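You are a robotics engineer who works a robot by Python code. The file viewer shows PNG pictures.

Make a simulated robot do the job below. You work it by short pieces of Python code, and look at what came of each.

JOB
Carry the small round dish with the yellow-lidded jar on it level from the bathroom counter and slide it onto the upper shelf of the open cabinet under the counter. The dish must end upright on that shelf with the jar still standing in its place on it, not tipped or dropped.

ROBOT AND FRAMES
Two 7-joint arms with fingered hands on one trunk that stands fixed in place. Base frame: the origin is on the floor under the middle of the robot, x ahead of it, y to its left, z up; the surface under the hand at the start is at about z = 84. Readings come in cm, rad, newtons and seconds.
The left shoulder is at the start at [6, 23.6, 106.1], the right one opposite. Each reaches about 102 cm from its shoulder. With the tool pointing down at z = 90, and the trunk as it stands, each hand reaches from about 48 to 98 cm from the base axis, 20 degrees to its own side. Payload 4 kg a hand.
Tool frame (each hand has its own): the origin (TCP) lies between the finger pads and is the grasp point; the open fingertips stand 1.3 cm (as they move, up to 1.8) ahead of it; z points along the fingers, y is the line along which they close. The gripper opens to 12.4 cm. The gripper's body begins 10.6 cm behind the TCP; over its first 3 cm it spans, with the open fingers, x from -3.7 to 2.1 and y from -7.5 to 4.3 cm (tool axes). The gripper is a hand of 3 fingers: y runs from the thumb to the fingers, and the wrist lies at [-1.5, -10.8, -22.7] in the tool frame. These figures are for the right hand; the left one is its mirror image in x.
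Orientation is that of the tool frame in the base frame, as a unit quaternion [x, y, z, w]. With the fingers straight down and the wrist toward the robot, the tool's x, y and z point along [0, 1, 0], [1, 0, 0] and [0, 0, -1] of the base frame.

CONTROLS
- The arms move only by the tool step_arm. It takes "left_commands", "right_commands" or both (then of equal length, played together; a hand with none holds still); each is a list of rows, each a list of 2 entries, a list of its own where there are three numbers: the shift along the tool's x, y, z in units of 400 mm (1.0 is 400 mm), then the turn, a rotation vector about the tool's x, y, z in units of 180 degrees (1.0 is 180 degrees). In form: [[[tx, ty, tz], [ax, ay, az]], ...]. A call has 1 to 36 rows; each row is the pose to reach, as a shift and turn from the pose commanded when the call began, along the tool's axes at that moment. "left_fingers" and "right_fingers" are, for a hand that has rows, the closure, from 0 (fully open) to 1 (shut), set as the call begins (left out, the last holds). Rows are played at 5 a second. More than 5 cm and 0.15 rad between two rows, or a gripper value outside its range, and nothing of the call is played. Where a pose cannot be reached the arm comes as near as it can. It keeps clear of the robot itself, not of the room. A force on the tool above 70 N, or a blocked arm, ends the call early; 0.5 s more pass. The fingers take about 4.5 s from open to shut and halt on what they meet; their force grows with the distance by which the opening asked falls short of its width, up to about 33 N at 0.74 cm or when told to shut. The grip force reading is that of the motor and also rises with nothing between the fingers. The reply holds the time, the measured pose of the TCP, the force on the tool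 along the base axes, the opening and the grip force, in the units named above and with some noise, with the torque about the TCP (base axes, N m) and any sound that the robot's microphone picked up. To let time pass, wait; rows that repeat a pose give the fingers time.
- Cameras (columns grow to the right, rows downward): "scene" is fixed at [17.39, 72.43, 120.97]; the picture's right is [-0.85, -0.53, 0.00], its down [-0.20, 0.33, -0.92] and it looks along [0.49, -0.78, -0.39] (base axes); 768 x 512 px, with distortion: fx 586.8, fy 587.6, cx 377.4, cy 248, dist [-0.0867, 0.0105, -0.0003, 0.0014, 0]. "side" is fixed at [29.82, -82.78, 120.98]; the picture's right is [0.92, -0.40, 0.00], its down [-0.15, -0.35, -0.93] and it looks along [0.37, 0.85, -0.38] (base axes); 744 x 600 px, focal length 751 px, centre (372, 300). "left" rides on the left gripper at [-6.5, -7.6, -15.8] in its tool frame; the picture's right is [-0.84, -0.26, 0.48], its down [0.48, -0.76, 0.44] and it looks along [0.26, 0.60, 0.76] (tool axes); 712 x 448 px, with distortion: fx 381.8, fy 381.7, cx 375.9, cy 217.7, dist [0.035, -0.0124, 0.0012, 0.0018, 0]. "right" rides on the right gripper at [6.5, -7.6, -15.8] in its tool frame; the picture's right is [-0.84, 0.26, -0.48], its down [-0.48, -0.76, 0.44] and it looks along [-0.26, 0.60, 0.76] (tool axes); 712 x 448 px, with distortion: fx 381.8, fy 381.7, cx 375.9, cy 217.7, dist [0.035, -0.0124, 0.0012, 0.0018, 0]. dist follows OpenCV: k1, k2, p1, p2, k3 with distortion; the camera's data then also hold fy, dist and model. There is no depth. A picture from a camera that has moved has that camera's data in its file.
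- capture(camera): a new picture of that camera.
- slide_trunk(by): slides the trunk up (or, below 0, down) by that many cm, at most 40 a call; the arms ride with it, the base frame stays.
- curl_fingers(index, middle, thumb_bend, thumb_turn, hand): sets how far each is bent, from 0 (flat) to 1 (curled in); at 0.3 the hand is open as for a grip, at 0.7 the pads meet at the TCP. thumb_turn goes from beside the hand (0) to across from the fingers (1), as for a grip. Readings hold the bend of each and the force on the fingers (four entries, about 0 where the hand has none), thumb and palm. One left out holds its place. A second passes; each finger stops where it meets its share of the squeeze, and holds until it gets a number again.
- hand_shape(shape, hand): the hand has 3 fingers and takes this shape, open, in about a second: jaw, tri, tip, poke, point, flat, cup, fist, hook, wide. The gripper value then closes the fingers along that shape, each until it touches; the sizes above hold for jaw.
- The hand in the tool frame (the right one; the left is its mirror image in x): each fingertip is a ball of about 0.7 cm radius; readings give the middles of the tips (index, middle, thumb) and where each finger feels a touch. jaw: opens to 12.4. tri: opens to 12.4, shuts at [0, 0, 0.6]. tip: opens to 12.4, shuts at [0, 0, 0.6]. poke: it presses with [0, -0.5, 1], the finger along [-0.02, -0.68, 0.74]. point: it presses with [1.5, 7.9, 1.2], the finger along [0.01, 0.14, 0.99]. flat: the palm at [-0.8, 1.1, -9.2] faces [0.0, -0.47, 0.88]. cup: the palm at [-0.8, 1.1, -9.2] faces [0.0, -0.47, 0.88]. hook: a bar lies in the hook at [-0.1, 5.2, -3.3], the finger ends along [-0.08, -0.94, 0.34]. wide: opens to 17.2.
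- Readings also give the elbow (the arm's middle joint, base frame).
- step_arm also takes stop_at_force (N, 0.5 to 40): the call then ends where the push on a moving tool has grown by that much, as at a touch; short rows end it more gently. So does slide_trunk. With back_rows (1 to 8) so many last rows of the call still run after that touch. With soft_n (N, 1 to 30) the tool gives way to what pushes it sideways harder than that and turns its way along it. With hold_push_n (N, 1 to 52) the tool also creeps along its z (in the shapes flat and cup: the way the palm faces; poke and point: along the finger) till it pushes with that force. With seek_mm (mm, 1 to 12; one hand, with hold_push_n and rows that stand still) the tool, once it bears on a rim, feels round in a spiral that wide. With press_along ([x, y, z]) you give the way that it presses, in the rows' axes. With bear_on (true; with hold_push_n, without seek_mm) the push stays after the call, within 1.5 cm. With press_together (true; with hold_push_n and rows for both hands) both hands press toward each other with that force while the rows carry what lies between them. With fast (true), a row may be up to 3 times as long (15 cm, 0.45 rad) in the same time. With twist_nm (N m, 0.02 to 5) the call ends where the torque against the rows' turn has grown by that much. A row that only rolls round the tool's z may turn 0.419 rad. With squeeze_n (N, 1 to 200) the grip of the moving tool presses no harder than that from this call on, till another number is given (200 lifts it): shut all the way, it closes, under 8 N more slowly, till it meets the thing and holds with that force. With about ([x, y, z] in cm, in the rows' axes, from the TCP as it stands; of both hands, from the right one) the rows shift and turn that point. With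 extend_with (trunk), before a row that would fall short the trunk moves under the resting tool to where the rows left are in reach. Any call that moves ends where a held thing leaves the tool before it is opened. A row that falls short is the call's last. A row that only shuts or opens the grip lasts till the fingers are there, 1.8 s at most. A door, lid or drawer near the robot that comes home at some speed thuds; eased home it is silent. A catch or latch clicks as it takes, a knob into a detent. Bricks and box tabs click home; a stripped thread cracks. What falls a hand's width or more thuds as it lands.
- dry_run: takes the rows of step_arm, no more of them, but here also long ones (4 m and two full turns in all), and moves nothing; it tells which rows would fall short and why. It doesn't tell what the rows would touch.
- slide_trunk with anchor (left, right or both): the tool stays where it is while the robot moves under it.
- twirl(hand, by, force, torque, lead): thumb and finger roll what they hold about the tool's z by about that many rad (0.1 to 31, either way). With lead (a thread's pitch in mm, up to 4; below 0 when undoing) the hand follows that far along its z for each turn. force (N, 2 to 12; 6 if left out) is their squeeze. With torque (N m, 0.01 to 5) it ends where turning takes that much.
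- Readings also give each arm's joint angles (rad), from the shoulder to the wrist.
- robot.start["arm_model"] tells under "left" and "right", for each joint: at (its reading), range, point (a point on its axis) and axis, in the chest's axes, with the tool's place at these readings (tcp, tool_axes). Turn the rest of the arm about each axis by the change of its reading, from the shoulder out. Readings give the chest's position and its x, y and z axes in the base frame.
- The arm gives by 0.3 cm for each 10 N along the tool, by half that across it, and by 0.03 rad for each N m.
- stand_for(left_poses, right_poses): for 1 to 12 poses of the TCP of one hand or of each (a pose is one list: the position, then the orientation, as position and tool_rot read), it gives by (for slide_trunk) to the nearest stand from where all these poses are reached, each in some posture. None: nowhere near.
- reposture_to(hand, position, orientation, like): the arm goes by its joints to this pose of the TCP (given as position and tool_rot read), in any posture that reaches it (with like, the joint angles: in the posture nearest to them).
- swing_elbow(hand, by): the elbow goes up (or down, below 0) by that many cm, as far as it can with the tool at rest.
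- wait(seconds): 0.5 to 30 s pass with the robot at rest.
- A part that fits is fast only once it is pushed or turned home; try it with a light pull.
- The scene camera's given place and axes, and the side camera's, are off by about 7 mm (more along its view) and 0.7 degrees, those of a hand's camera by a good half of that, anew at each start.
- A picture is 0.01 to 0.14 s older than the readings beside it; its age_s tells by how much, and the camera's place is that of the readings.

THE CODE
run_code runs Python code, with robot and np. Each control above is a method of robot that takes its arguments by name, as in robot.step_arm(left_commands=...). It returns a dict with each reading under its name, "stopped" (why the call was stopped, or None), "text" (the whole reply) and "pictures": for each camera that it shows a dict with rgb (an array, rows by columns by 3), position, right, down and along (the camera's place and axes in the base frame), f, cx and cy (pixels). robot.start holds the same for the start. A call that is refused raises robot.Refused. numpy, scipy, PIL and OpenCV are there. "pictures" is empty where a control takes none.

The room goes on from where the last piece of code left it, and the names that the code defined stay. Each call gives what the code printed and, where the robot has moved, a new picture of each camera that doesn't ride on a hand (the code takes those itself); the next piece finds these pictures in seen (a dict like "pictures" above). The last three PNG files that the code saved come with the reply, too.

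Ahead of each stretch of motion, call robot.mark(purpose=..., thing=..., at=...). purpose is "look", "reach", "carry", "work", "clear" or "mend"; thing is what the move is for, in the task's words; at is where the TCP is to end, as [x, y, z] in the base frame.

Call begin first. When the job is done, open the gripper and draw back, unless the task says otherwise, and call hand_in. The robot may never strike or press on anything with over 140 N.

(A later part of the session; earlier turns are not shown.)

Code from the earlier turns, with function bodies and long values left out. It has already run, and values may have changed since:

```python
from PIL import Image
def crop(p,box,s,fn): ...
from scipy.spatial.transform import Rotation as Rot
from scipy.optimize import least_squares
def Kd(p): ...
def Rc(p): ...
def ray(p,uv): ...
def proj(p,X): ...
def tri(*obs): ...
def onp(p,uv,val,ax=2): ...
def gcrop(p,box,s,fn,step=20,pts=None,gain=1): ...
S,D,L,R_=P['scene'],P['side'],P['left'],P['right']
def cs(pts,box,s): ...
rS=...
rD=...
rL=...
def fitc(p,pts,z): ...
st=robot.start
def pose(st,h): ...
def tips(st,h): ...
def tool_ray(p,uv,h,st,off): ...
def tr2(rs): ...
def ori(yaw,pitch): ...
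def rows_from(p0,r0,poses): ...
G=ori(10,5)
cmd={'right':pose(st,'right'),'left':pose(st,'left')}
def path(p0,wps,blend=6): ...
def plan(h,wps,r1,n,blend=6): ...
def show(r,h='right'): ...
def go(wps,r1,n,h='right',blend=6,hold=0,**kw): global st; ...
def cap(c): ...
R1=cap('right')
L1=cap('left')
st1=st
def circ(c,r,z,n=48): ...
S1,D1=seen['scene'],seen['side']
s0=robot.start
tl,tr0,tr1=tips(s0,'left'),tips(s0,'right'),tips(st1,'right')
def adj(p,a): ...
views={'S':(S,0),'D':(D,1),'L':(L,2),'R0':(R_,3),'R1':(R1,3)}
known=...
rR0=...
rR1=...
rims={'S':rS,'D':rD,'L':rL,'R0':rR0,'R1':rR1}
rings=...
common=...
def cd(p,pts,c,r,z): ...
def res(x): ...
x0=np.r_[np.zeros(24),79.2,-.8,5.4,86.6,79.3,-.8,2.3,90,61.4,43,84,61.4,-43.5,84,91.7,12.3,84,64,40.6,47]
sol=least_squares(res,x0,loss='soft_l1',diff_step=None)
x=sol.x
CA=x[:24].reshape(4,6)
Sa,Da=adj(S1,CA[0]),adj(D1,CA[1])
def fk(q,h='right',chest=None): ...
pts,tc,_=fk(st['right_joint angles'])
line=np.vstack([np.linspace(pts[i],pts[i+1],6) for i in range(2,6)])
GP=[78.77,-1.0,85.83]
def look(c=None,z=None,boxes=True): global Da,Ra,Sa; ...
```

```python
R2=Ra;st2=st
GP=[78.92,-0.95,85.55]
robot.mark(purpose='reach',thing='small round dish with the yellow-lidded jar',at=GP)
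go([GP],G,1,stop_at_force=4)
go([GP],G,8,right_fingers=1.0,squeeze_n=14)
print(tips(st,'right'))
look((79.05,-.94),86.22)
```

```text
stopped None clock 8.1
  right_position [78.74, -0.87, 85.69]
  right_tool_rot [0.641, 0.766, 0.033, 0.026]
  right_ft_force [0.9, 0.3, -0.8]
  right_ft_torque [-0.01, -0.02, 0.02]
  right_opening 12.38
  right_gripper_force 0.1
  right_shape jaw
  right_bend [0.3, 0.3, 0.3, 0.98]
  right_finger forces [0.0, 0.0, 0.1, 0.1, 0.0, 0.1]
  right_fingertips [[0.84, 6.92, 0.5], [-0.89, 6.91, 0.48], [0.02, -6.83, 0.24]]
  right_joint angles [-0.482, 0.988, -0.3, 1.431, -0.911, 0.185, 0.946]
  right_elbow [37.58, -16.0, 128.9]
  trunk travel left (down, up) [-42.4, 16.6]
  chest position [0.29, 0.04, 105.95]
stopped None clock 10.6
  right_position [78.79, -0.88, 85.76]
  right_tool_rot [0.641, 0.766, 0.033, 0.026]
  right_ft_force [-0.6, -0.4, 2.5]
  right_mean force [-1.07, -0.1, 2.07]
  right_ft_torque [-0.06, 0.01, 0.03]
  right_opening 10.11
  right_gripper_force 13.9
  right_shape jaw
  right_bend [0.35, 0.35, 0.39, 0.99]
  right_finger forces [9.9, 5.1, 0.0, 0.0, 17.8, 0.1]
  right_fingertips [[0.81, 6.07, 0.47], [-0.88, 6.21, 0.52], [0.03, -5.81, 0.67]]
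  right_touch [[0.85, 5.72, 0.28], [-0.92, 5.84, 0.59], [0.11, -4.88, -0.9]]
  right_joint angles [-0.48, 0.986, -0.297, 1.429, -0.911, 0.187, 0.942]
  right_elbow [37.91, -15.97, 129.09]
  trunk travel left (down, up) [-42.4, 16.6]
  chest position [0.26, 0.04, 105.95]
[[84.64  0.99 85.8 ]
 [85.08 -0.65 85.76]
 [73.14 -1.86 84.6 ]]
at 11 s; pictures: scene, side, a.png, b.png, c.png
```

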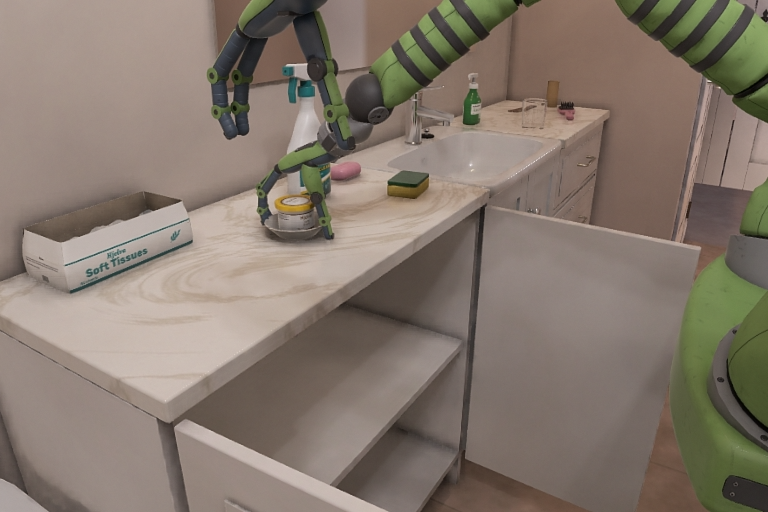

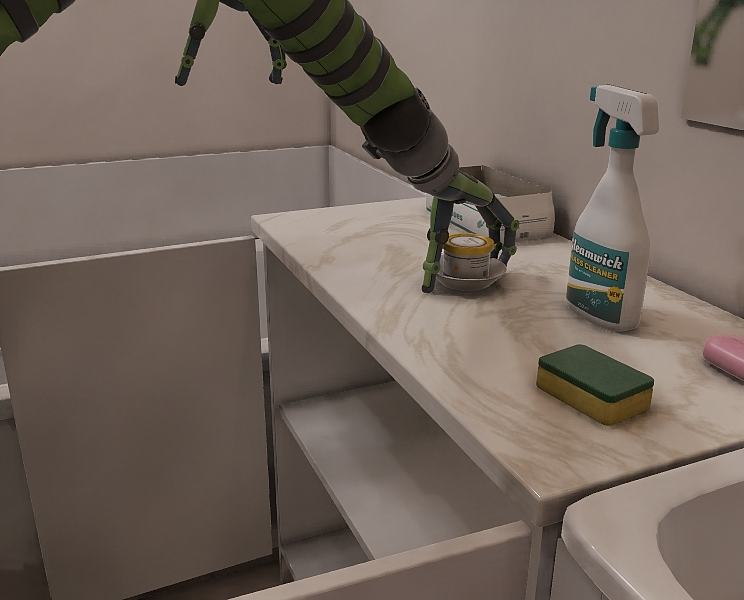

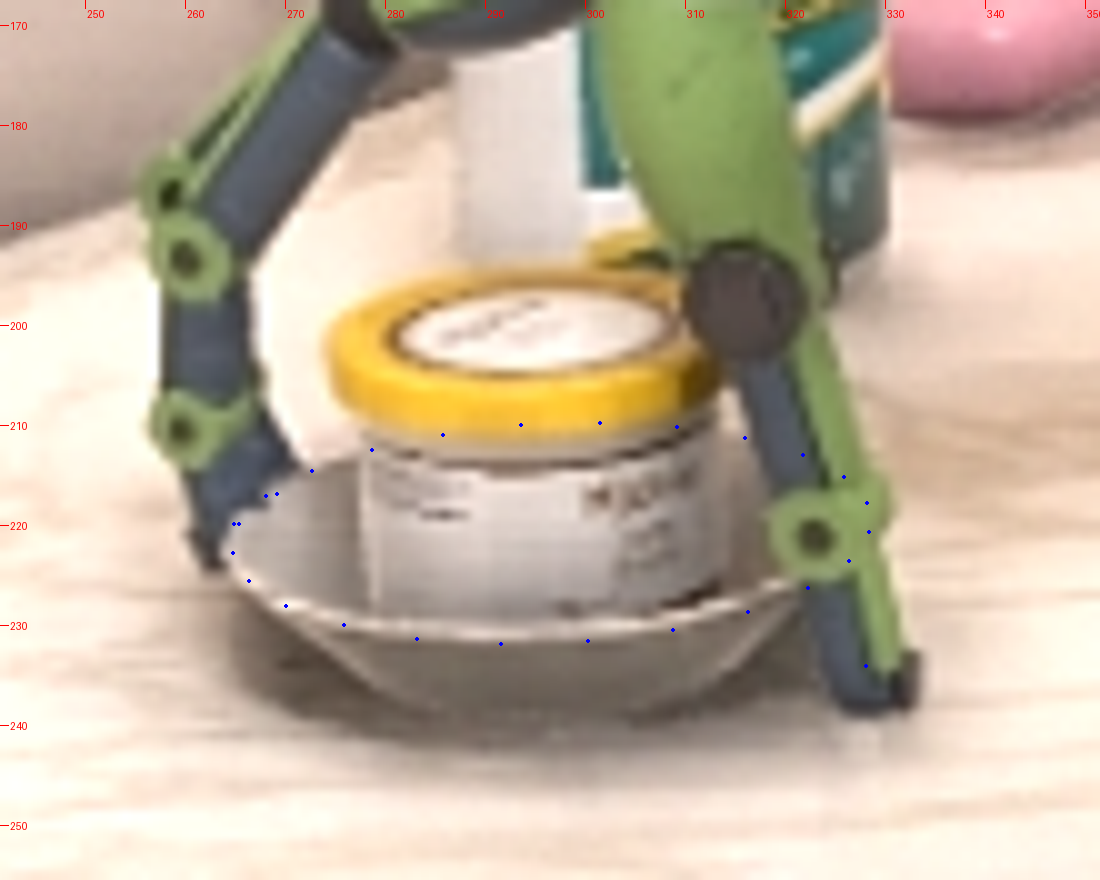

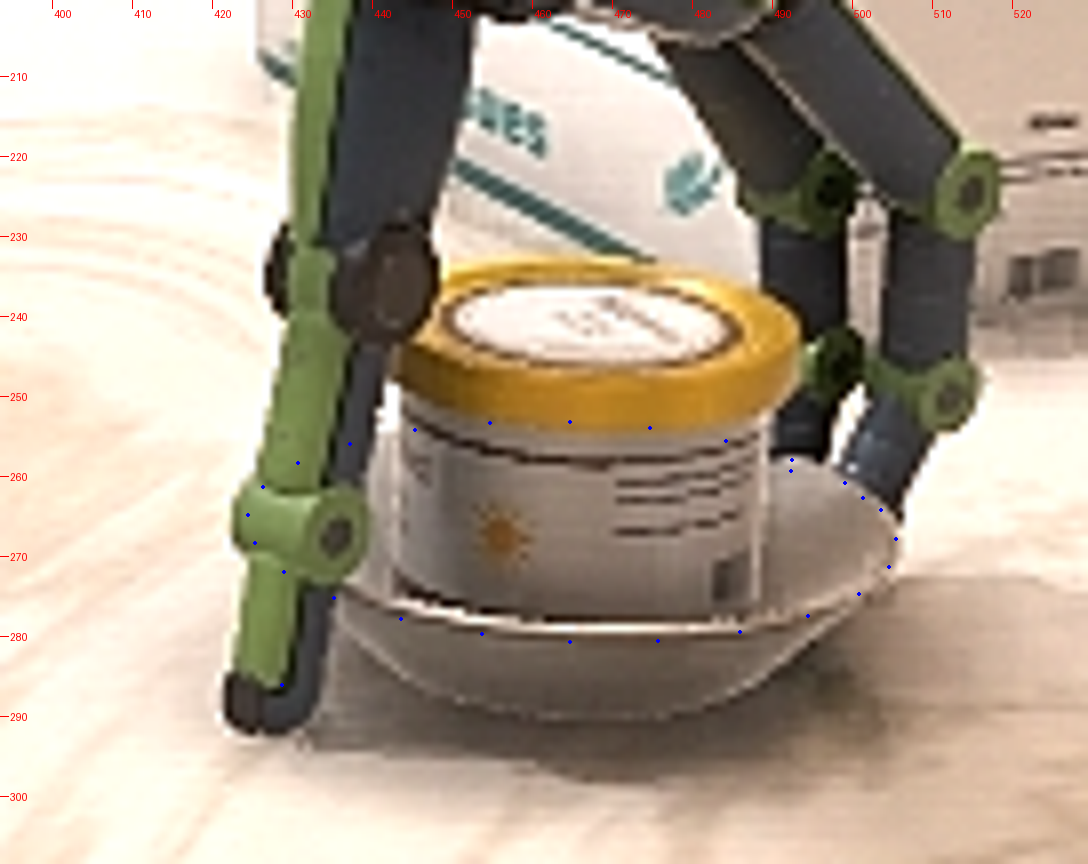

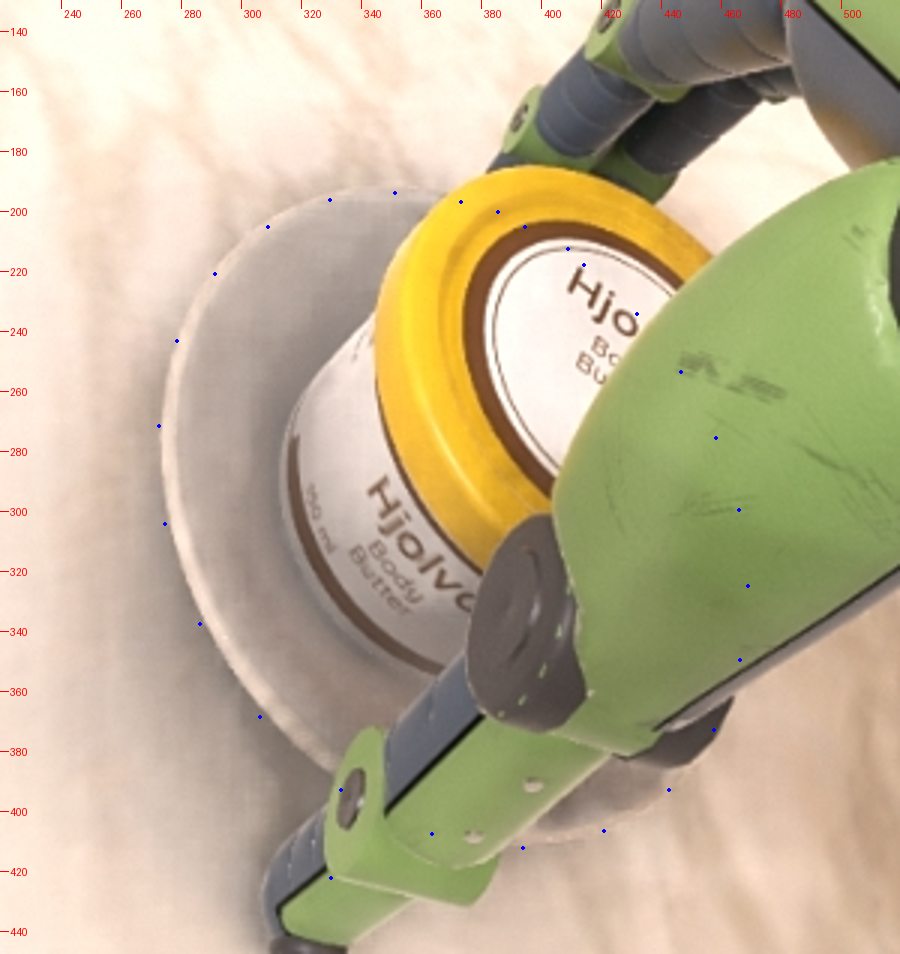

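```python
R3=Ra;st3=st
LP=[78.2,-1.0,89.5]
robot.mark(purpose='carry',thing='small round dish with the yellow-lidded jar',at=LP)
go([(78.92,-0.95,87.5),LP],G,8,blend=1.5)
print(tips(st,'right'))
dp=np.array(st['right_position'])-st3['right_position']
look((79.05+dp[0],-.94+dp[1]),86.22+dp[2])
```

```text
stopped None clock 12.7
  right_position [78.09, -0.89, 89.61]
  right_tool_rot [0.641, 0.766, 0.033, 0.026]
  right_ft_force [0.5, 0.4, -2.5]
  right_ft_torque [-0.03, 0.02, -0.02]
  right_opening 10.05
  right_gripper_force 13.8
  right_shape jaw
  right_bend [0.36, 0.35, 0.39, 0.98]
  right_finger forces [10.8, 6.0, 0.1, 0.1, 15.3, 0.0]
  right_fingertips [[0.81, 6.0, 0.54], [-0.88, 6.21, 0.52], [0.01, -5.95, 0.62]]
  right_touch [[0.83, 5.67, 0.34], [-0.85, 5.78, 0.52], [0.25, -4.8, -1.06]]
  right_joint angles [-0.471, 0.909, -0.244, 1.452, -0.892, 0.253, 0.89]
  right_elbow [36.47, -17.21, 130.93]
  trunk travel left (down, up) [-42.4, 16.6]
  chest position [0.29, 0.04, 105.95]
[[83.88  0.97 89.58]
 [84.38 -0.66 89.61]
 [72.3  -1.91 88.49]]
at 13 s; pictures: scene, side, a.png, b.png, c.png
```

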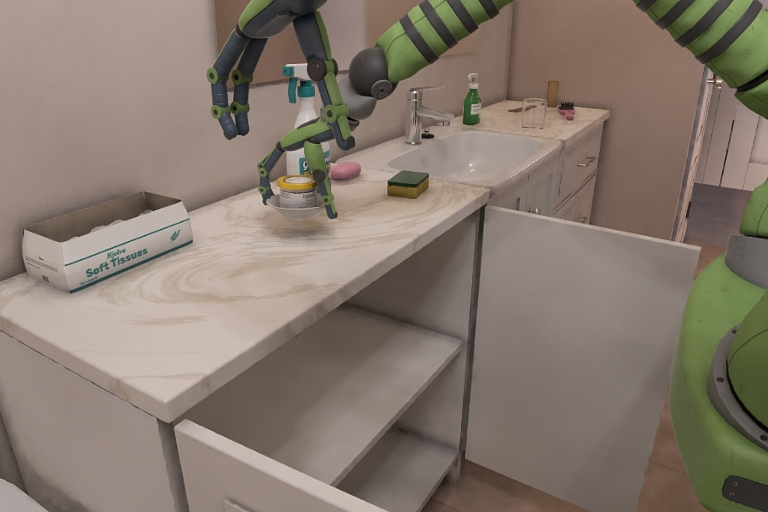

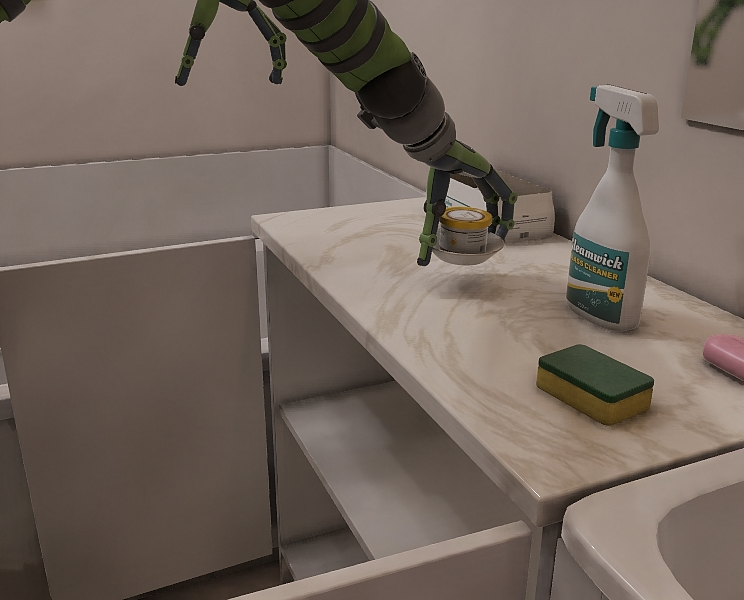

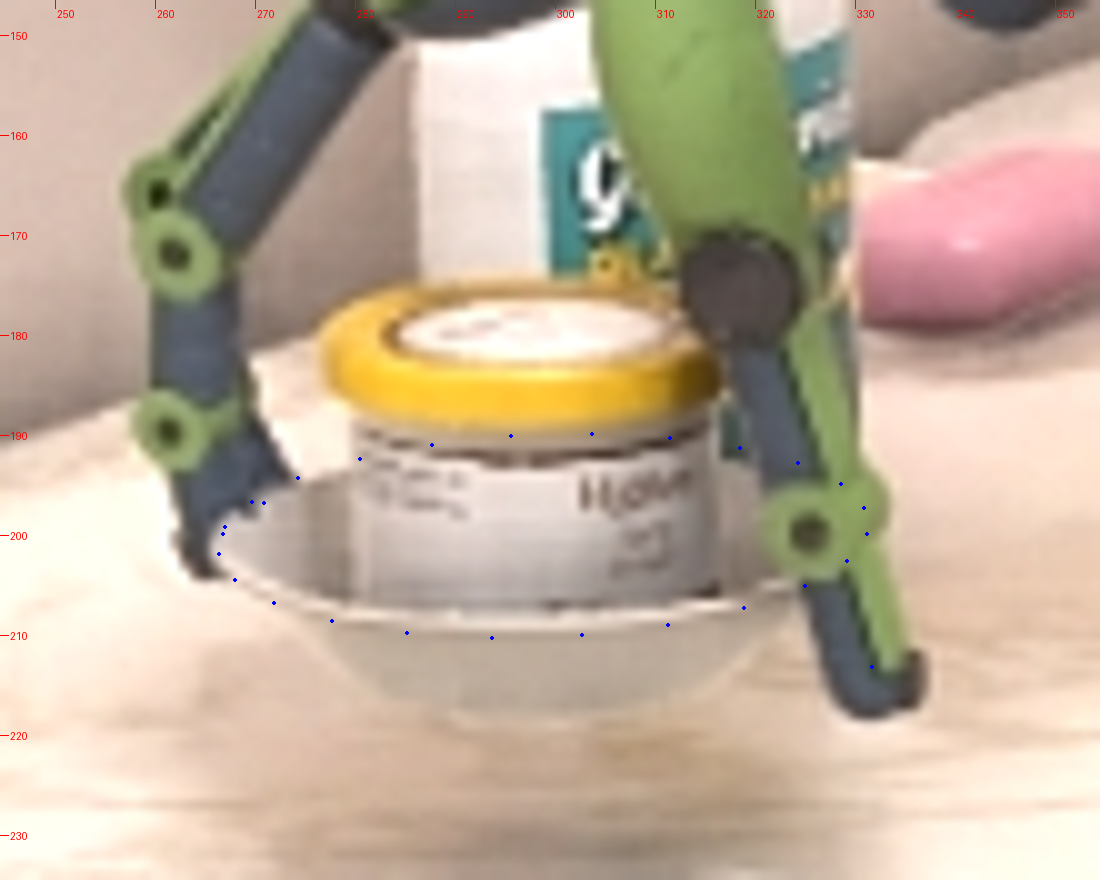

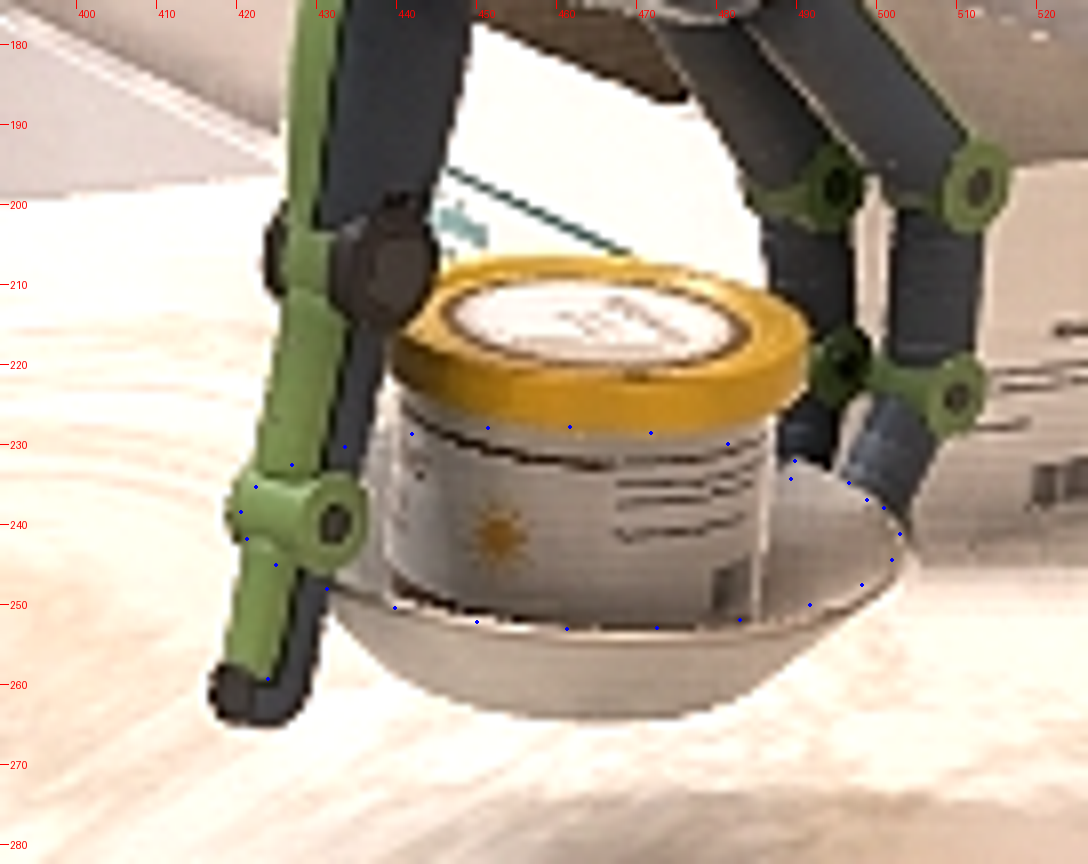

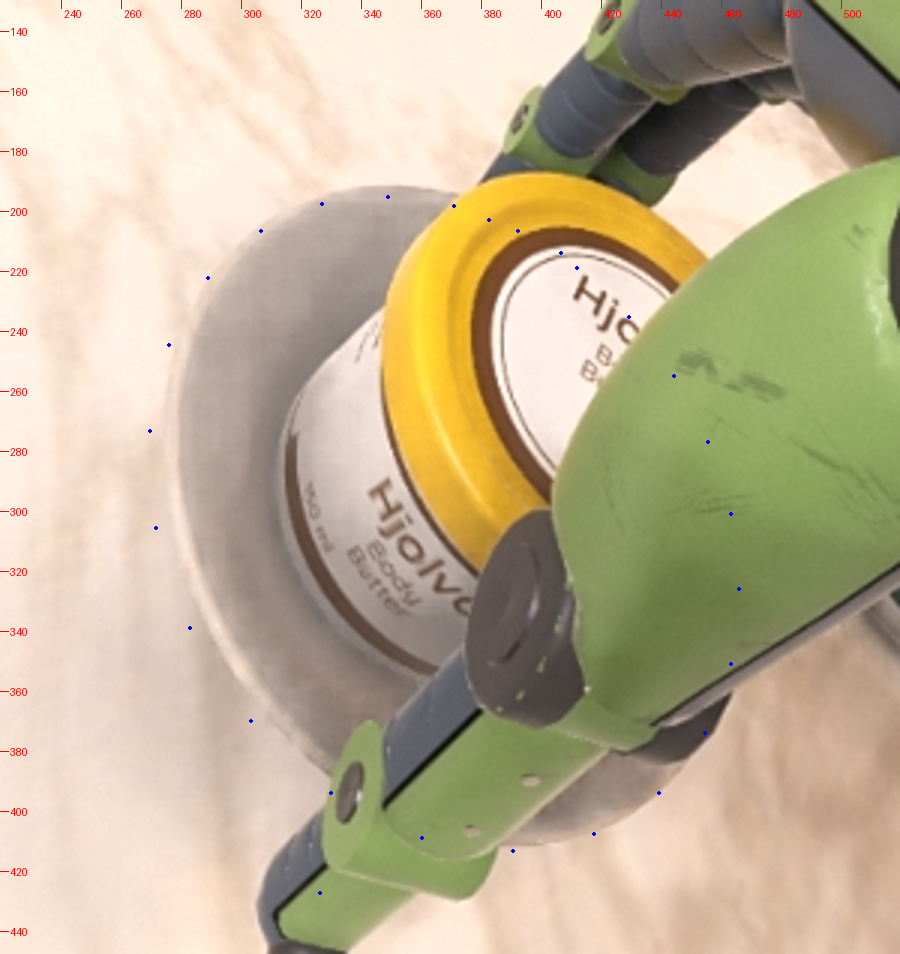

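```python
R4=Ra;st4=st;S4,D4=Sa,Da
from scipy.ndimage import map_coordinates,gaussian_filter
def model(a,r,h,ang):
    Rr=Rot.from_rotvec(np.radians([a[3],a[4],0]))
    return a[:3]+Rr.apply(np.c_[r*np.cos(ang),r*np.sin(ang),np.full(len(ang),h)])
def darkline(p,a,r,h,ang,w=8):
    g=gaussian_filter(p['rgb'].astype(float).mean(2),1.3);out=[]
    C=proj(p,model(a,r,h,ang));C2=proj(p,model(a,r,h,ang+.01))
    for c,c2 in zip(C,C2):
        t=(c2-c)/np.linalg.norm(c2-c);n=np.array([t[1],-t[0]]);s=np.arange(-w,w,.1);Q=c+s[:,None]*n
        v=map_coordinates(g,[Q[:,1],Q[:,0]],order=3);out.append(Q[np.argmin(v)])
    return np.array(out)
full=np.linspace(0,2*np.pi,720,endpoint=False)
def cdist(p,pts,X):
    C=proj(p,X);out=[]
    for q in pts:
        i=np.argmin(np.linalg.norm(C-q,axis=1));t=C[(i+1)%720]-C[i-1];t/=np.linalg.norm(t);d=np.array(q)-C[i];out.append(d[0]*t[1]-d[1]*t[0])
    return np.array(out)
angL=np.radians(np.arange(-40,125,8))
def fitdish(p,a0,rim):
    a=np.array(a0,float);ring=darkline(p,a,2.39,3.6,angL,w=11)
    f=lambda a:np.r_[cdist(p,ring,model(a,2.39,3.6,full)),cdist(p,rim,model(a,5.47,0,full))]
    s=least_squares(f,a,loss='soft_l1');return s.x,np.abs(s.fun).max().round(1)
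b=(220,130)
rim2=cs([(430,199),(370,193),(310,205),(255,236),(200,292),(165,365),(149,450),(155,540),(187,630),(245,720),(320,785)],b,3)
rim4=cs([(450,190),(385,185),(320,197),(262,228),(210,285),(177,355),(164,440),(173,525),(203,615),(255,700),(320,767),(530,845),(600,835)],b,3)
a2=fitdish(R2,[79.05,-.94,86.22,0,0],rim2);a4=fitdish(R4,[78.5,-1.1,90.07,2,1],rim4);print(a2,a4)
# arm postures
m=s0['arm_model']['right'];lo,hi=np.array(m['range']).T
def ik(p,r,chest,ez,q0):
    def f(q):
        pts,t,Rm=fk(q,chest=chest);return np.r_[t-p,30*(Rot.from_matrix(Rm)*r.inv()).as_rotvec(),.2*(pts[3,2]-ez)]
    s=least_squares(f,np.clip(q0,lo+.02,hi-.02),bounds=(lo+.01,hi-.01));return s.x,np.abs(s.fun[:6]).max()
def boxd(X,a,b): return np.linalg.norm(np.maximum(0,np.maximum(np.array(a)-X,X-np.array(b))),axis=-1)
def clear(pts):
    fa=np.vstack([np.linspace(pts[i],pts[i+1],20) for i in range(1,6)])
    return dict(counter=round(boxd(fa,(61,-44,80.8),(108,43,83.8)).min(),1),doorR=round(boxd(fa,(18,-43,10),(61,-39.3,81)).min(),1))
for dz in (-18,-28,-40):
  for y in (-8,0,8):
    ch=[.28,0,106+dz];q=np.array(st['right_joint angles'])
    for e in (25,15,5,-5):
        q,err=ik(np.array([74.5,y,49.8]),G,ch,ch[2]+e,q);pts,_,_=fk(q,chest=ch)
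        print(dz,y,'elbow',pts[3],'q',q,round(err,2),clear(pts))
```

```text
(array([79.  , -0.83, 86.32, -0.33, -0.73]), np.float64(11.0)) (array([78.53, -1.01, 90.1 ,  1.52,  0.21]), np.float64(11.2))
-18 -8 elbow [ 42.3  -15.9  103.17] q [-0.37  1.19 -0.37  1.59  0.09 -0.27 -0.06] 0.31 {'counter': np.float64(3.1), 'doorR': np.float64(20.5)}
-18 -8 elbow [ 42.43 -15.88 102.82] q [-0.36  1.19 -0.37  1.58  0.08 -0.27 -0.06] 0.01 {'counter': np.float64(3.0), 'doorR': np.float64(20.5)}
-18 -8 elbow [ 43.77 -35.95  93.  ] q [ 0.31  1.26  0.58  1.58  0.81 -0.66 -1.54] 0.0 {'counter': np.float64(4.2), 'doorR': np.float64(11.0)}
-18 -8 elbow [ 41.82 -40.75  83.  ] q [ 0.55  1.49  0.96  1.58  0.74 -0.9  -1.89] 0.0 {'counter': np.float64(7.2), 'doorR': np.float64(1.2)}
-18 0 elbow [ 41.39 -11.08 102.05] q [-0.47  1.25 -0.35  1.51 -2.65  0.23  2.78] 0.34 {'counter': np.float64(3.5), 'doorR': np.float64(20.8)}
-18 0 elbow [ 41.52 -11.03 101.68] q [-0.47  1.26 -0.35  1.5  -2.64  0.23  2.77] 0.04 {'counter': np.float64(3.4), 'doorR': np.float64(20.8)}
-18 0 elbow [ 45.37 -29.08  93.  ] q [ 0.14  1.32  0.53  1.49 -2.27  0.7   1.65] 0.0 {'counter': np.float64(3.7), 'doorR': np.float64(15.8)}
-18 0 elbow [ 44.26 -34.31  83.  ] q [ 0.38  1.54  0.94  1.49 -2.4   0.95  1.33] 0.0 {'counter': np.float64(6.6), 'doorR': np.float64(5.4)}
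-18 8 elbow [ 40.2   -6.65 100.23] q [-0.56  1.34 -0.32  1.38 -2.11  0.22  2.34] 0.4 {'counter': np.float64(3.9), 'doorR': np.float64(20.9)}
-18 8 elbow [40.32 -6.58 99.81] q [-0.56  1.35 -0.32  1.36 -2.08  0.22  2.3 ] 0.1 {'counter': np.float64(3.9), 'doorR': np.float64(20.9)}
-18 8 elbow [ 45.7 -21.3  93. ] q [-0.05  1.39  0.46  1.36 -2.14  0.69  1.67] 0.0 {'counter': np.float64(3.5), 'doorR': np.float64(18.1)}
-18 8 elbow [ 45.6  -27.05  83.  ] q [ 0.21  1.6   0.93  1.36 -2.37  0.97  1.37] 0.0 {'counter': np.float64(6.2), 'doorR': np.float64(12.4)}
-28 -8 elbow [ 38.7  -16.67 100.12] q [-0.45  1.   -0.41  1.66  0.16 -0.14 -0.13] 0.07 {'counter': np.float64(4.1), 'doorR': np.float64(18.1)}
-28 -8 elbow [ 41.61 -34.15  93.  ] q [ 0.19  1.03  0.48  1.66  1.06 -0.57 -1.58] 0.0 {'counter': np.float64(4.6), 'doorR': np.float64(11.0)}
-28 -8 elbow [ 41.83 -40.75  83.  ] q [ 0.47  1.25  0.93  1.66  0.96 -0.88 -1.86] 0.0 {'counter': np.float64(6.9), 'doorR': np.float64(1.3)}
-28 -8 elbow [ 41.   -42.37  73.  ] q [ 0.6   1.5   1.24  1.66  0.82 -1.12 -2.09] 0.0 {'counter': np.float64(9.3), 'doorR': np.float64(0.0)}
-28 0 elbow [ 38.22 -12.19  98.93] q [-0.55  1.08 -0.38  1.58 -2.23  0.14  2.36] 0.1 {'counter': np.float64(4.4), 'doorR': np.float64(18.8)}
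-28 0 elbow [ 42.97 -27.31  93.  ] q [-0.    1.09  0.41  1.57 -2.01  0.61  1.61] 0.0 {'counter': np.float64(4.2), 'doorR': np.float64(14.0)}
-28 0 elbow [ 44.27 -34.31  83.  ] q [ 0.3   1.3   0.89  1.57 -2.17  0.93  1.35] 0.0 {'counter': np.float64(6.3), 'doorR': np.float64(5.4)}
-28 0 elbow [ 43.72 -36.07  73.  ] q [ 0.44  1.55  1.22  1.57 -2.34  1.17  1.13] 0.0 {'counter': np.float64(9.2), 'doorR': np.float64(3.2)}
-28 8 elbow [37.61 -7.93 97.03] q [-0.63  1.16 -0.34  1.45 -1.57  0.19  1.78] 0.15 {'counter': np.float64(4.8), 'doorR': np.float64(19.4)}
-28 8 elbow [ 42.91 -19.27  93.  ] q [-0.21  1.16  0.29  1.44 -1.86  0.59  1.62] 0.0 {'counter': np.float64(4.2), 'doorR': np.float64(16.5)}
-28 8 elbow [ 45.61 -27.06  83.  ] q [ 0.12  1.36  0.85  1.44 -2.12  0.95  1.39] 0.0 {'counter': np.float64(5.9), 'doorR': np.float64(12.4)}
-28 8 elbow [ 45.38 -28.97  73.  ] q [ 0.27  1.61  1.22  1.44 -2.36  1.2   1.17] 0.0 {'counter': np.float64(9.2), 'doorR': np.float64(10.3)}
-40 -8 elbow [ 36.55 -30.43  91.  ] q [-0.03  0.77  0.27  1.66 -1.6   0.44  1.29] 0.0 {'counter': np.float64(5.9), 'doorR': np.float64(11.0)}
-40 -8 elbow [ 39.46 -39.69  81.  ] q [ 0.38  1.    0.93  1.66 -1.87  0.85  1.18] 0.0 {'counter': np.float64(7.5), 'doorR': np.float64(0.0)}
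-40 -8 elbow [ 41.   -42.39  71.  ] q [ 0.53  1.26  1.28  1.66 -2.06  1.14  1.03] 0.0 {'counter': np.float64(9.4), 'doorR': np.float64(0.0)}
-40 -8 elbow [ 41.68 -41.05  61.  ] q [ 0.57  1.54  1.56  1.66 -2.26  1.39  0.86] 0.0 {'counter': np.float64(9.4), 'doorR': np.float64(0.0)}
-40 0 elbow [ 37.31 -23.44  91.  ] q [-0.25  0.85  0.14  1.58 -1.5   0.45  1.33] 0.0 {'counter': np.float64(5.7), 'doorR': np.float64(15.2)}
-40 0 elbow [ 41.82 -33.45  81.  ] q [ 0.2   1.05  0.86  1.58 -1.86  0.9   1.25] 0.0 {'counter': np.float64(7.2), 'doorR': np.float64(5.9)}
-40 0 elbow [ 43.72 -36.11  71.  ] q [ 0.36  1.31  1.24  1.58 -2.09  1.19  1.11] 0.0 {'counter': np.float64(9.4), 'doorR': np.float64(3.2)}
-40 0 elbow [ 44.17 -34.64  61.  ] q [ 0.41  1.59  1.55  1.58 -2.33  1.43  0.92] 0.0 {'counter': np.float64(9.4), 'doorR': np.float64(4.7)}
-40 8 elbow [ 35.35 -12.67  91.  ] q [-0.59  0.96 -0.2   1.45 -1.07  0.35  1.17] 0.0 {'counter': np.float64(6.0), 'doorR': np.float64(18.8)}
-40 8 elbow [ 43.06 -26.27  81.  ] q [ 0.01  1.12  0.78  1.44 -1.82  0.92  1.29] 0.0 {'counter': np.float64(6.9), 'doorR': np.float64(13.0)}
-40 8 elbow [ 45.38 -29.    71.  ] q [ 0.18  1.37  1.21  1.44 -2.1   1.22  1.15] 0.0 {'counter': np.float64(9.3), 'doorR': np.float64(10.3)}
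-40 8 elbow [ 45.56 -27.42  61.  ] q [ 0.23  1.66  1.56  1.44 -2.39  1.46  0.96] 0.0 {'counter': np.float64(9.4), 'doorR': np.float64(11.9)}
at 13 s; pictures: none, as the robot has not moved
```

```python
G2=Rot.from_rotvec(np.radians([-1.8,-0.9,0]))*G
B=[48,10,80.5];wp=[(48,10,90.5),B]
ps=plan('right',wp,G2,32,blend=5)
d=robot.dry_run(right_commands=rows_from(*cmd['right'],ps));print(d['text'])
q=np.array(st['right_joint angles'])
for e in (105,100,95,90,85,80,75,70):
    q,err=ik(np.array([48,10,50.5]),G2,[.28,0,76],e,q);pts,_,_=fk(q,chest=[.28,0,76]);print(pts[3],q,round(err,2),clear(pts))
print(np.array([p for p,_ in ps])[18:])
if d['text'].startswith('every row'):
    robot.mark(purpose='carry',thing='small round dish with the yellow-lidded jar',at=B)
    go(wp,G2,32,blend=5)
    dp=np.array(st['right_position'])-st4['right_position']
    look((78.55+dp[0],-1.05+dp[1]),90.05+dp[2])
    Image.fromarray(Ra['rgb']).save('a.png')
```

```text
every row is in reach
right fingertips at the last pose, as now bent (base frame): [[53.7, 11.9, 80.6], [54.2, 10.3, 80.7], [42.2, 9.0, 79.4]]
[ 18.97   0.78 105.  ] [-1.26  1.   -0.56  2.18 -2.32  0.35  2.99] 0.0 {'counter': np.float64(25.1), 'doorR': np.float64(19.7)}
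[ 18.71   1.15 104.8 ] [-1.27  1.   -0.57  2.18 -2.32  0.34  2.99] 0.13 {'counter': np.float64(25.1), 'doorR': np.float64(19.7)}
[ 18.43   1.53 104.59] [-1.28  1.01 -0.58  2.17 -2.31  0.33  2.99] 0.27 {'counter': np.float64(25.1), 'doorR': np.float64(19.7)}
[ 18.1    1.95 104.36] [-1.29  1.03 -0.59  2.17 -2.3   0.32  2.99] 0.42 {'counter': np.float64(25.1), 'doorR': np.float64(19.7)}
[ 17.69   2.44 104.09] [-1.3   1.04 -0.6   2.16 -2.29  0.3   2.99] 0.6 {'counter': np.float64(25.1), 'doorR': np.float64(19.7)}
[ 17.17   3.   103.76] [-1.32  1.05 -0.62  2.15 -2.27  0.28  2.99] 0.81 {'counter': np.float64(25.1), 'doorR': np.float64(19.7)}
[ 16.48   3.7  103.35] [-1.35  1.07 -0.64  2.14 -2.25  0.26  2.99] 1.06 {'counter': np.float64(25.1), 'doorR': np.float64(19.7)}
[ 15.52   4.6  102.78] [-1.38  1.1  -0.67  2.13 -2.23  0.23  2.99] 1.39 {'counter': np.float64(25.1), 'doorR': np.float64(19.7)}
[[53.84  7.87 90.31]
 [52.1   8.51 90.34]
 [50.45  9.11 90.03]
 [49.12  9.59 89.14]
 [48.34  9.88 87.81]
 [48.05  9.98 86.39]
 [48.   10.   85.06]
 [48.   10.   83.89]
 [48.   10.   82.87]
 [48.   10.   82.03]
 [48.   10.   81.37]
 [48.   10.   80.89]
 [48.   10.   80.6 ]
 [48.   10.   80.5 ]]
stopped None clock 19.5
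  right_position [47.87, 10.01, 80.65]
  right_tool_rot [0.641, 0.766, 0.026, 0.043]
  right_ft_force [0.0, -0.3, -3.1]
  right_ft_torque [-0.01, 0.01, -0.02]
  right_opening 10.17
  right_gripper_force 14.2
  right_shape jaw
  right_bend [0.36, 0.35, 0.39, 0.99]
  right_finger forces [11.0, 6.0, 0.0, 0.0, 15.5, 0.0]
  right_fingertips [[0.81, 6.0, 0.54], [-0.94, 6.1, 0.59], [-0.06, -5.77, 0.58]]
  right_touch [[0.8, 5.68, 0.13], [-0.92, 5.79, 0.51], [0.08, -4.78, -1.12]]
  right_joint angles [-1.6, 1.292, -0.967, 2.187, -0.611, -0.274, 1.534]
  right_elbow [7.96, 10.09, 127.6]
  trunk travel left (down, up) [-42.4, 16.6]
  chest position [0.03, 0.09, 105.98]
at 19 s; pictures: scene, side, b.png, c.png, a.png
```

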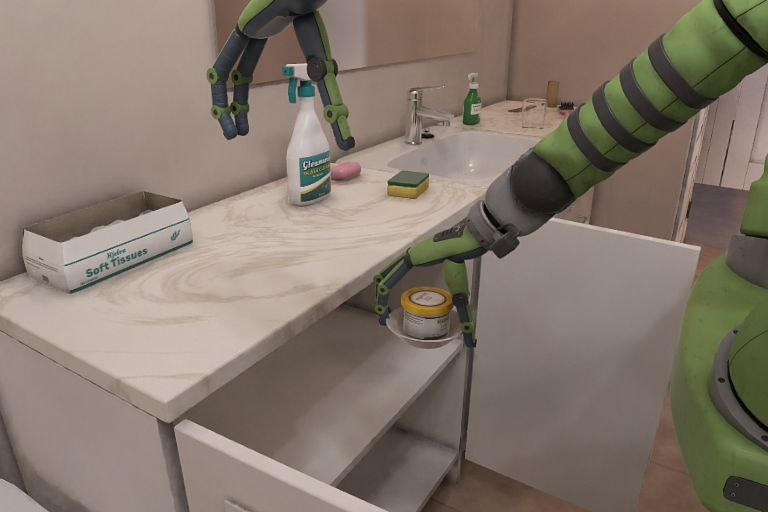

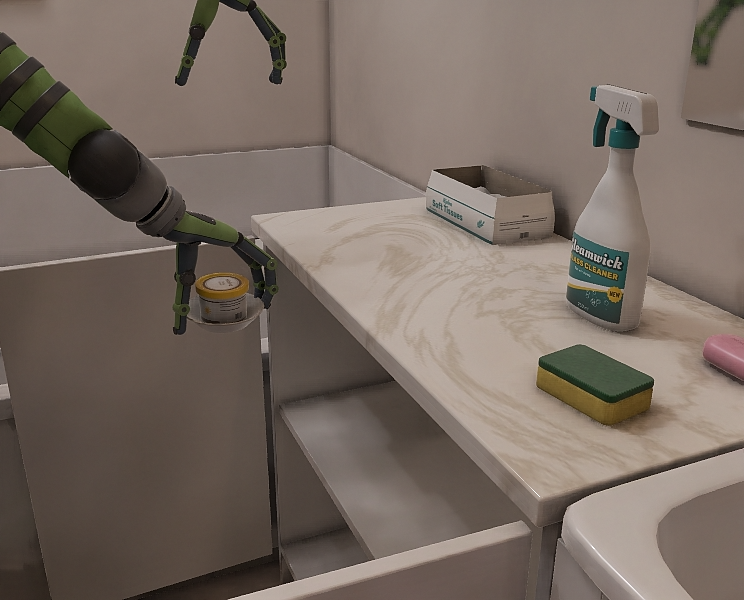

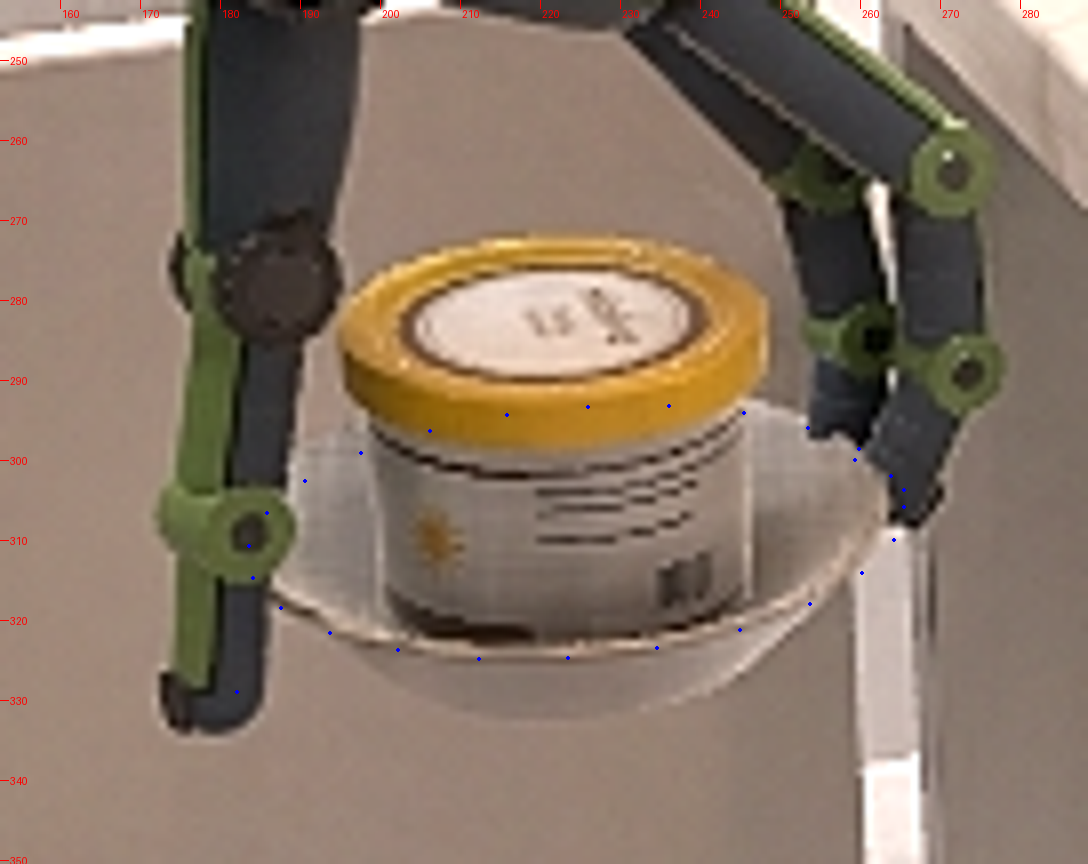

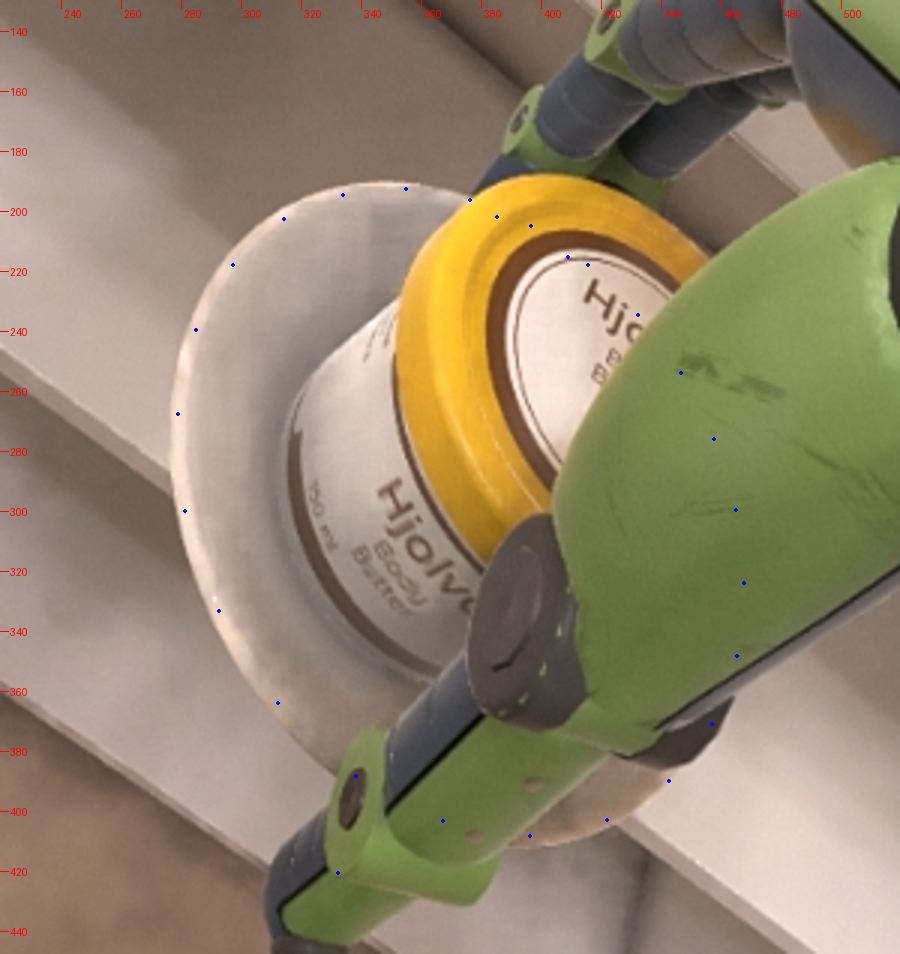

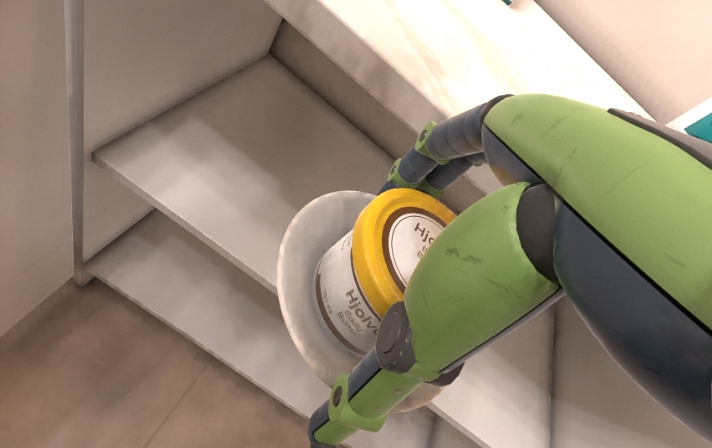

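```python
R5=Ra;st5=st;S5,D5=Sa,Da
angL=np.radians(np.arange(-25,120,8))
rim5=cs([(460,194),(390,181),(325,190),(265,222),(215,280),(183,355),(170,440),(180,530),(212,620),(262,705),(325,768),(530,847),(600,833),(660,780)],b,3)
a2=fitdish(R2,[79.05,-.94,86.22,0,0],rim2);a4=fitdish(R4,[78.5,-1.1,90.07,2,1],rim4);a5=fitdish(R5,[48.3,9.9,81.1,2,0],rim5);print(a2,a4,a5)
print('shelf corner',tri((R5,(92,153)),(D5,(279,404)),(adj(L,CA[2]),(467,380))))
for z in(46,46.5,47):print(z,[onp(R5,u,z) for u in[(92,153),(276,286),(433,399),(270,54)]],onp(S5,(330,484),z))
def jac(q):
    m=s0['arm_model']['right'];Rr=np.eye(3);pts,t,Rm=fk(q,chest=[0,0,0]);Jm=np.zeros((6,7))
    for i in range(7):
        a0=np.array(m['axis'][i]);a0=a0/np.linalg.norm(a0);a=Rr@a0;Jm[:3,i]=np.cross(a,t-pts[i])/100;Jm[3:,i]=a
        Rr=Rr@Rot.from_rotvec(a0*(q[i]-m['at'][i])).as_matrix()
    return Jm
def sim(q,poses,chest,sub=6):
    q=np.array(q,float);_,pp,Rm=fk(q,chest=chest)
    for p,r in poses:
        for k in range(1,sub+1):
            tg=pp+(np.array(p)-pp)*k/sub
            for it in range(2):
                _,t,Rm=fk(q,chest=chest);e=np.r_[(tg-t)/100,(r*Rot.from_matrix(Rm).inv()).as_rotvec()];q=q+np.linalg.pinv(jac(q))@e
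        pp=np.array(p)
    return q
sv=cmd['right'];cmd['right']=(np.array(LP),G);ps=plan('right',wp,G2,32,blend=5);cmd['right']=sv
print('sim',sim(st4['right_joint angles'],ps,[.2,.05,106]),st5['right_joint angles'])
def swing(q,chest,ez):
    q=np.array(q,float);pts,p,Rm=fk(q,chest=chest);r=Rot.from_matrix(Rm)
    for i in range(400):
        z=fk(q,chest=chest)[0][3,2]
        if z<=ez:break
        n=np.linalg.svd(jac(q))[2][-1]
        if fk(q+.01*n,chest=chest)[0][3,2]>z:n=-n
        q=sim(q+.02*n,[(p,r)],chest,sub=1)
    return q
for dz in(-30,):
  ch=[0.05,0.05,106+dz]
  for y in(10,0,-8):
    q=sim(st5['right_joint angles'],[(p,G2) for p in np.linspace([48,10,80.5+dz],[64,y,50.5],15)],ch);pts=fk(q,chest=ch)[0];print(y,'front',pts[3],q,clear(pts))
    for ez in(88,82,77):
        q2=swing(q,ch,ez);pts=fk(q2,chest=ch)[0];print('   swung',pts[3],q2,'Lsh',np.linalg.norm(pts[3]-[6,23.6,ch[2]]).round(1))
        q3=sim(q2,[(p,G2) for p in np.linspace([64,y,50.5],[74.5,y,49.8],10)],ch);pts=fk(q3,chest=ch)[0];print('      in',pts[3],q3,clear(pts))
```

```text
(array([78.97, -0.86, 86.39, -0.85, -1.07]), np.float64(9.8)) (array([78.52, -1.03, 90.15,  1.17, -0.23]), np.float64(11.9)) (array([48.18,  9.98, 81.08,  2.19,  0.25]), np.float64(8.9))
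shelf corner (array([63.64, 40.61, 46.08]), [0.17, 0.09, 0.12])
46 [array([63.78, 40.51, 46.  ]), array([63.81, 11.58, 46.  ]), array([ 64.19, -17.98,  46.  ]), array([104.56,  40.13,  46.  ])] [63.68 12.72 46.  ]
46.5 [array([63.51, 40.26, 46.5 ]), array([63.54, 11.62, 46.5 ]), array([ 63.91, -17.64,  46.5 ]), array([103.88,  39.88,  46.5 ])] [63.37 13.11 46.5 ]
47 [array([63.24, 40.  , 47.  ]), array([63.27, 11.65, 47.  ]), array([ 63.64, -17.31,  47.  ]), array([103.2 ,  39.63,  47.  ])] [63.06 13.51 47.  ]
sim [-1.58  1.28 -0.95  2.18 -0.55 -0.26  1.46] [-1.6, 1.292, -0.967, 2.187, -0.611, -0.274, 1.534]
10 front [24.16  4.82 97.49] [-1.15  1.24 -0.84  1.77 -0.84 -0.11  1.48] {'counter': np.float64(13.0), 'doorR': np.float64(19.9)}
   swung [18.11 12.61 87.98] [-1.35  1.57 -1.21  1.77 -1.23 -0.48  2.2 ] Lsh 20.3
      in [27.08  9.26 84.61] [-1.1   1.62 -1.25  1.4  -1.49 -0.49  2.46] {'counter': np.float64(8.3), 'doorR': np.float64(19.9)}
   swung [16.19 14.67 81.79] [-1.4   1.75 -1.37  1.77 -1.19 -0.67  2.33] Lsh 14.7
      in [25.79 10.91 79.98] [-1.14  1.76 -1.43  1.4  -1.35 -0.64  2.5 ] {'counter': np.float64(8.9), 'doorR': np.float64(19.9)}
   swung [15.3  15.32 76.63] [-1.42  1.89 -1.5   1.77 -1.14 -0.81  2.42] Lsh 12.5
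      in [25.16 11.49 76.18] [-1.14  1.87 -1.57  1.4  -1.25 -0.76  2.55] {'counter': np.float64(9.2), 'doorR': np.float64(19.9)}
0 front [24.59  5.1  96.74] [-1.15  1.28 -1.03  1.94 -0.83 -0.39  1.45] {'counter': np.float64(13.0), 'doorR': np.float64(19.9)}
   swung [20.83 11.68 87.66] [-1.28  1.57 -1.3   1.94 -0.99 -0.66  1.87] Lsh 22.3
      in [29.13  7.47 85.85] [-1.04  1.58 -1.3   1.58 -1.19 -0.59  2.05] {'counter': np.float64(8.0), 'doorR': np.float64(19.9)}
   swung [19.45 13.62 81.86] [-1.32  1.74 -1.42  1.94 -0.98 -0.81  2.02] Lsh 17.7
      in [27.98  9.45 80.74] [-1.07  1.73 -1.46  1.58 -1.12 -0.74  2.16] {'counter': np.float64(8.8), 'doorR': np.float64(19.9)}
   swung [18.69 14.33 76.82] [-1.33  1.88 -1.53  1.94 -0.96 -0.94  2.13] Lsh 15.7
      in [27.37 10.17 76.61] [-1.08  1.85 -1.59  1.58 -1.06 -0.86  2.24] {'counter': np.float64(9.2), 'doorR': np.float64(19.9)}
-8 front [26.94  4.04 95.9 ] [-1.09  1.3  -1.15  2.03 -0.83 -0.58  1.37] {'counter': np.float64(13.0), 'doorR': np.float64(19.9)}
   swung [24.63  9.8  87.68] [-1.18  1.56 -1.36  2.03 -0.9  -0.8   1.67] Lsh 26.0
      in [31.68  5.37 85.9 ] [-0.97  1.57 -1.35  1.67 -1.06 -0.71  1.85] {'counter': np.float64(7.8), 'doorR': np.float64(19.9)}
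   swung [23.52 11.91 81.61] [-1.21  1.74 -1.48  2.03 -0.89 -0.95  1.83] Lsh 21.8
      in [30.77  7.42 80.58] [-0.99  1.73 -1.51  1.67 -1.01 -0.85  1.97] {'counter': np.float64(8.7), 'doorR': np.float64(19.9)}
   swung [22.91 12.63 76.83] [-1.21  1.87 -1.57  2.03 -0.87 -1.06  1.93] Lsh 20.2
      in [30.28  8.13 76.6 ] [-0.99  1.84 -1.62  1.67 -0.96 -0.96  2.06] {'counter': np.float64(9.1), 'doorR': np.float64(19.9)}
at 19 s; pictures: none, as the robot has not moved
```

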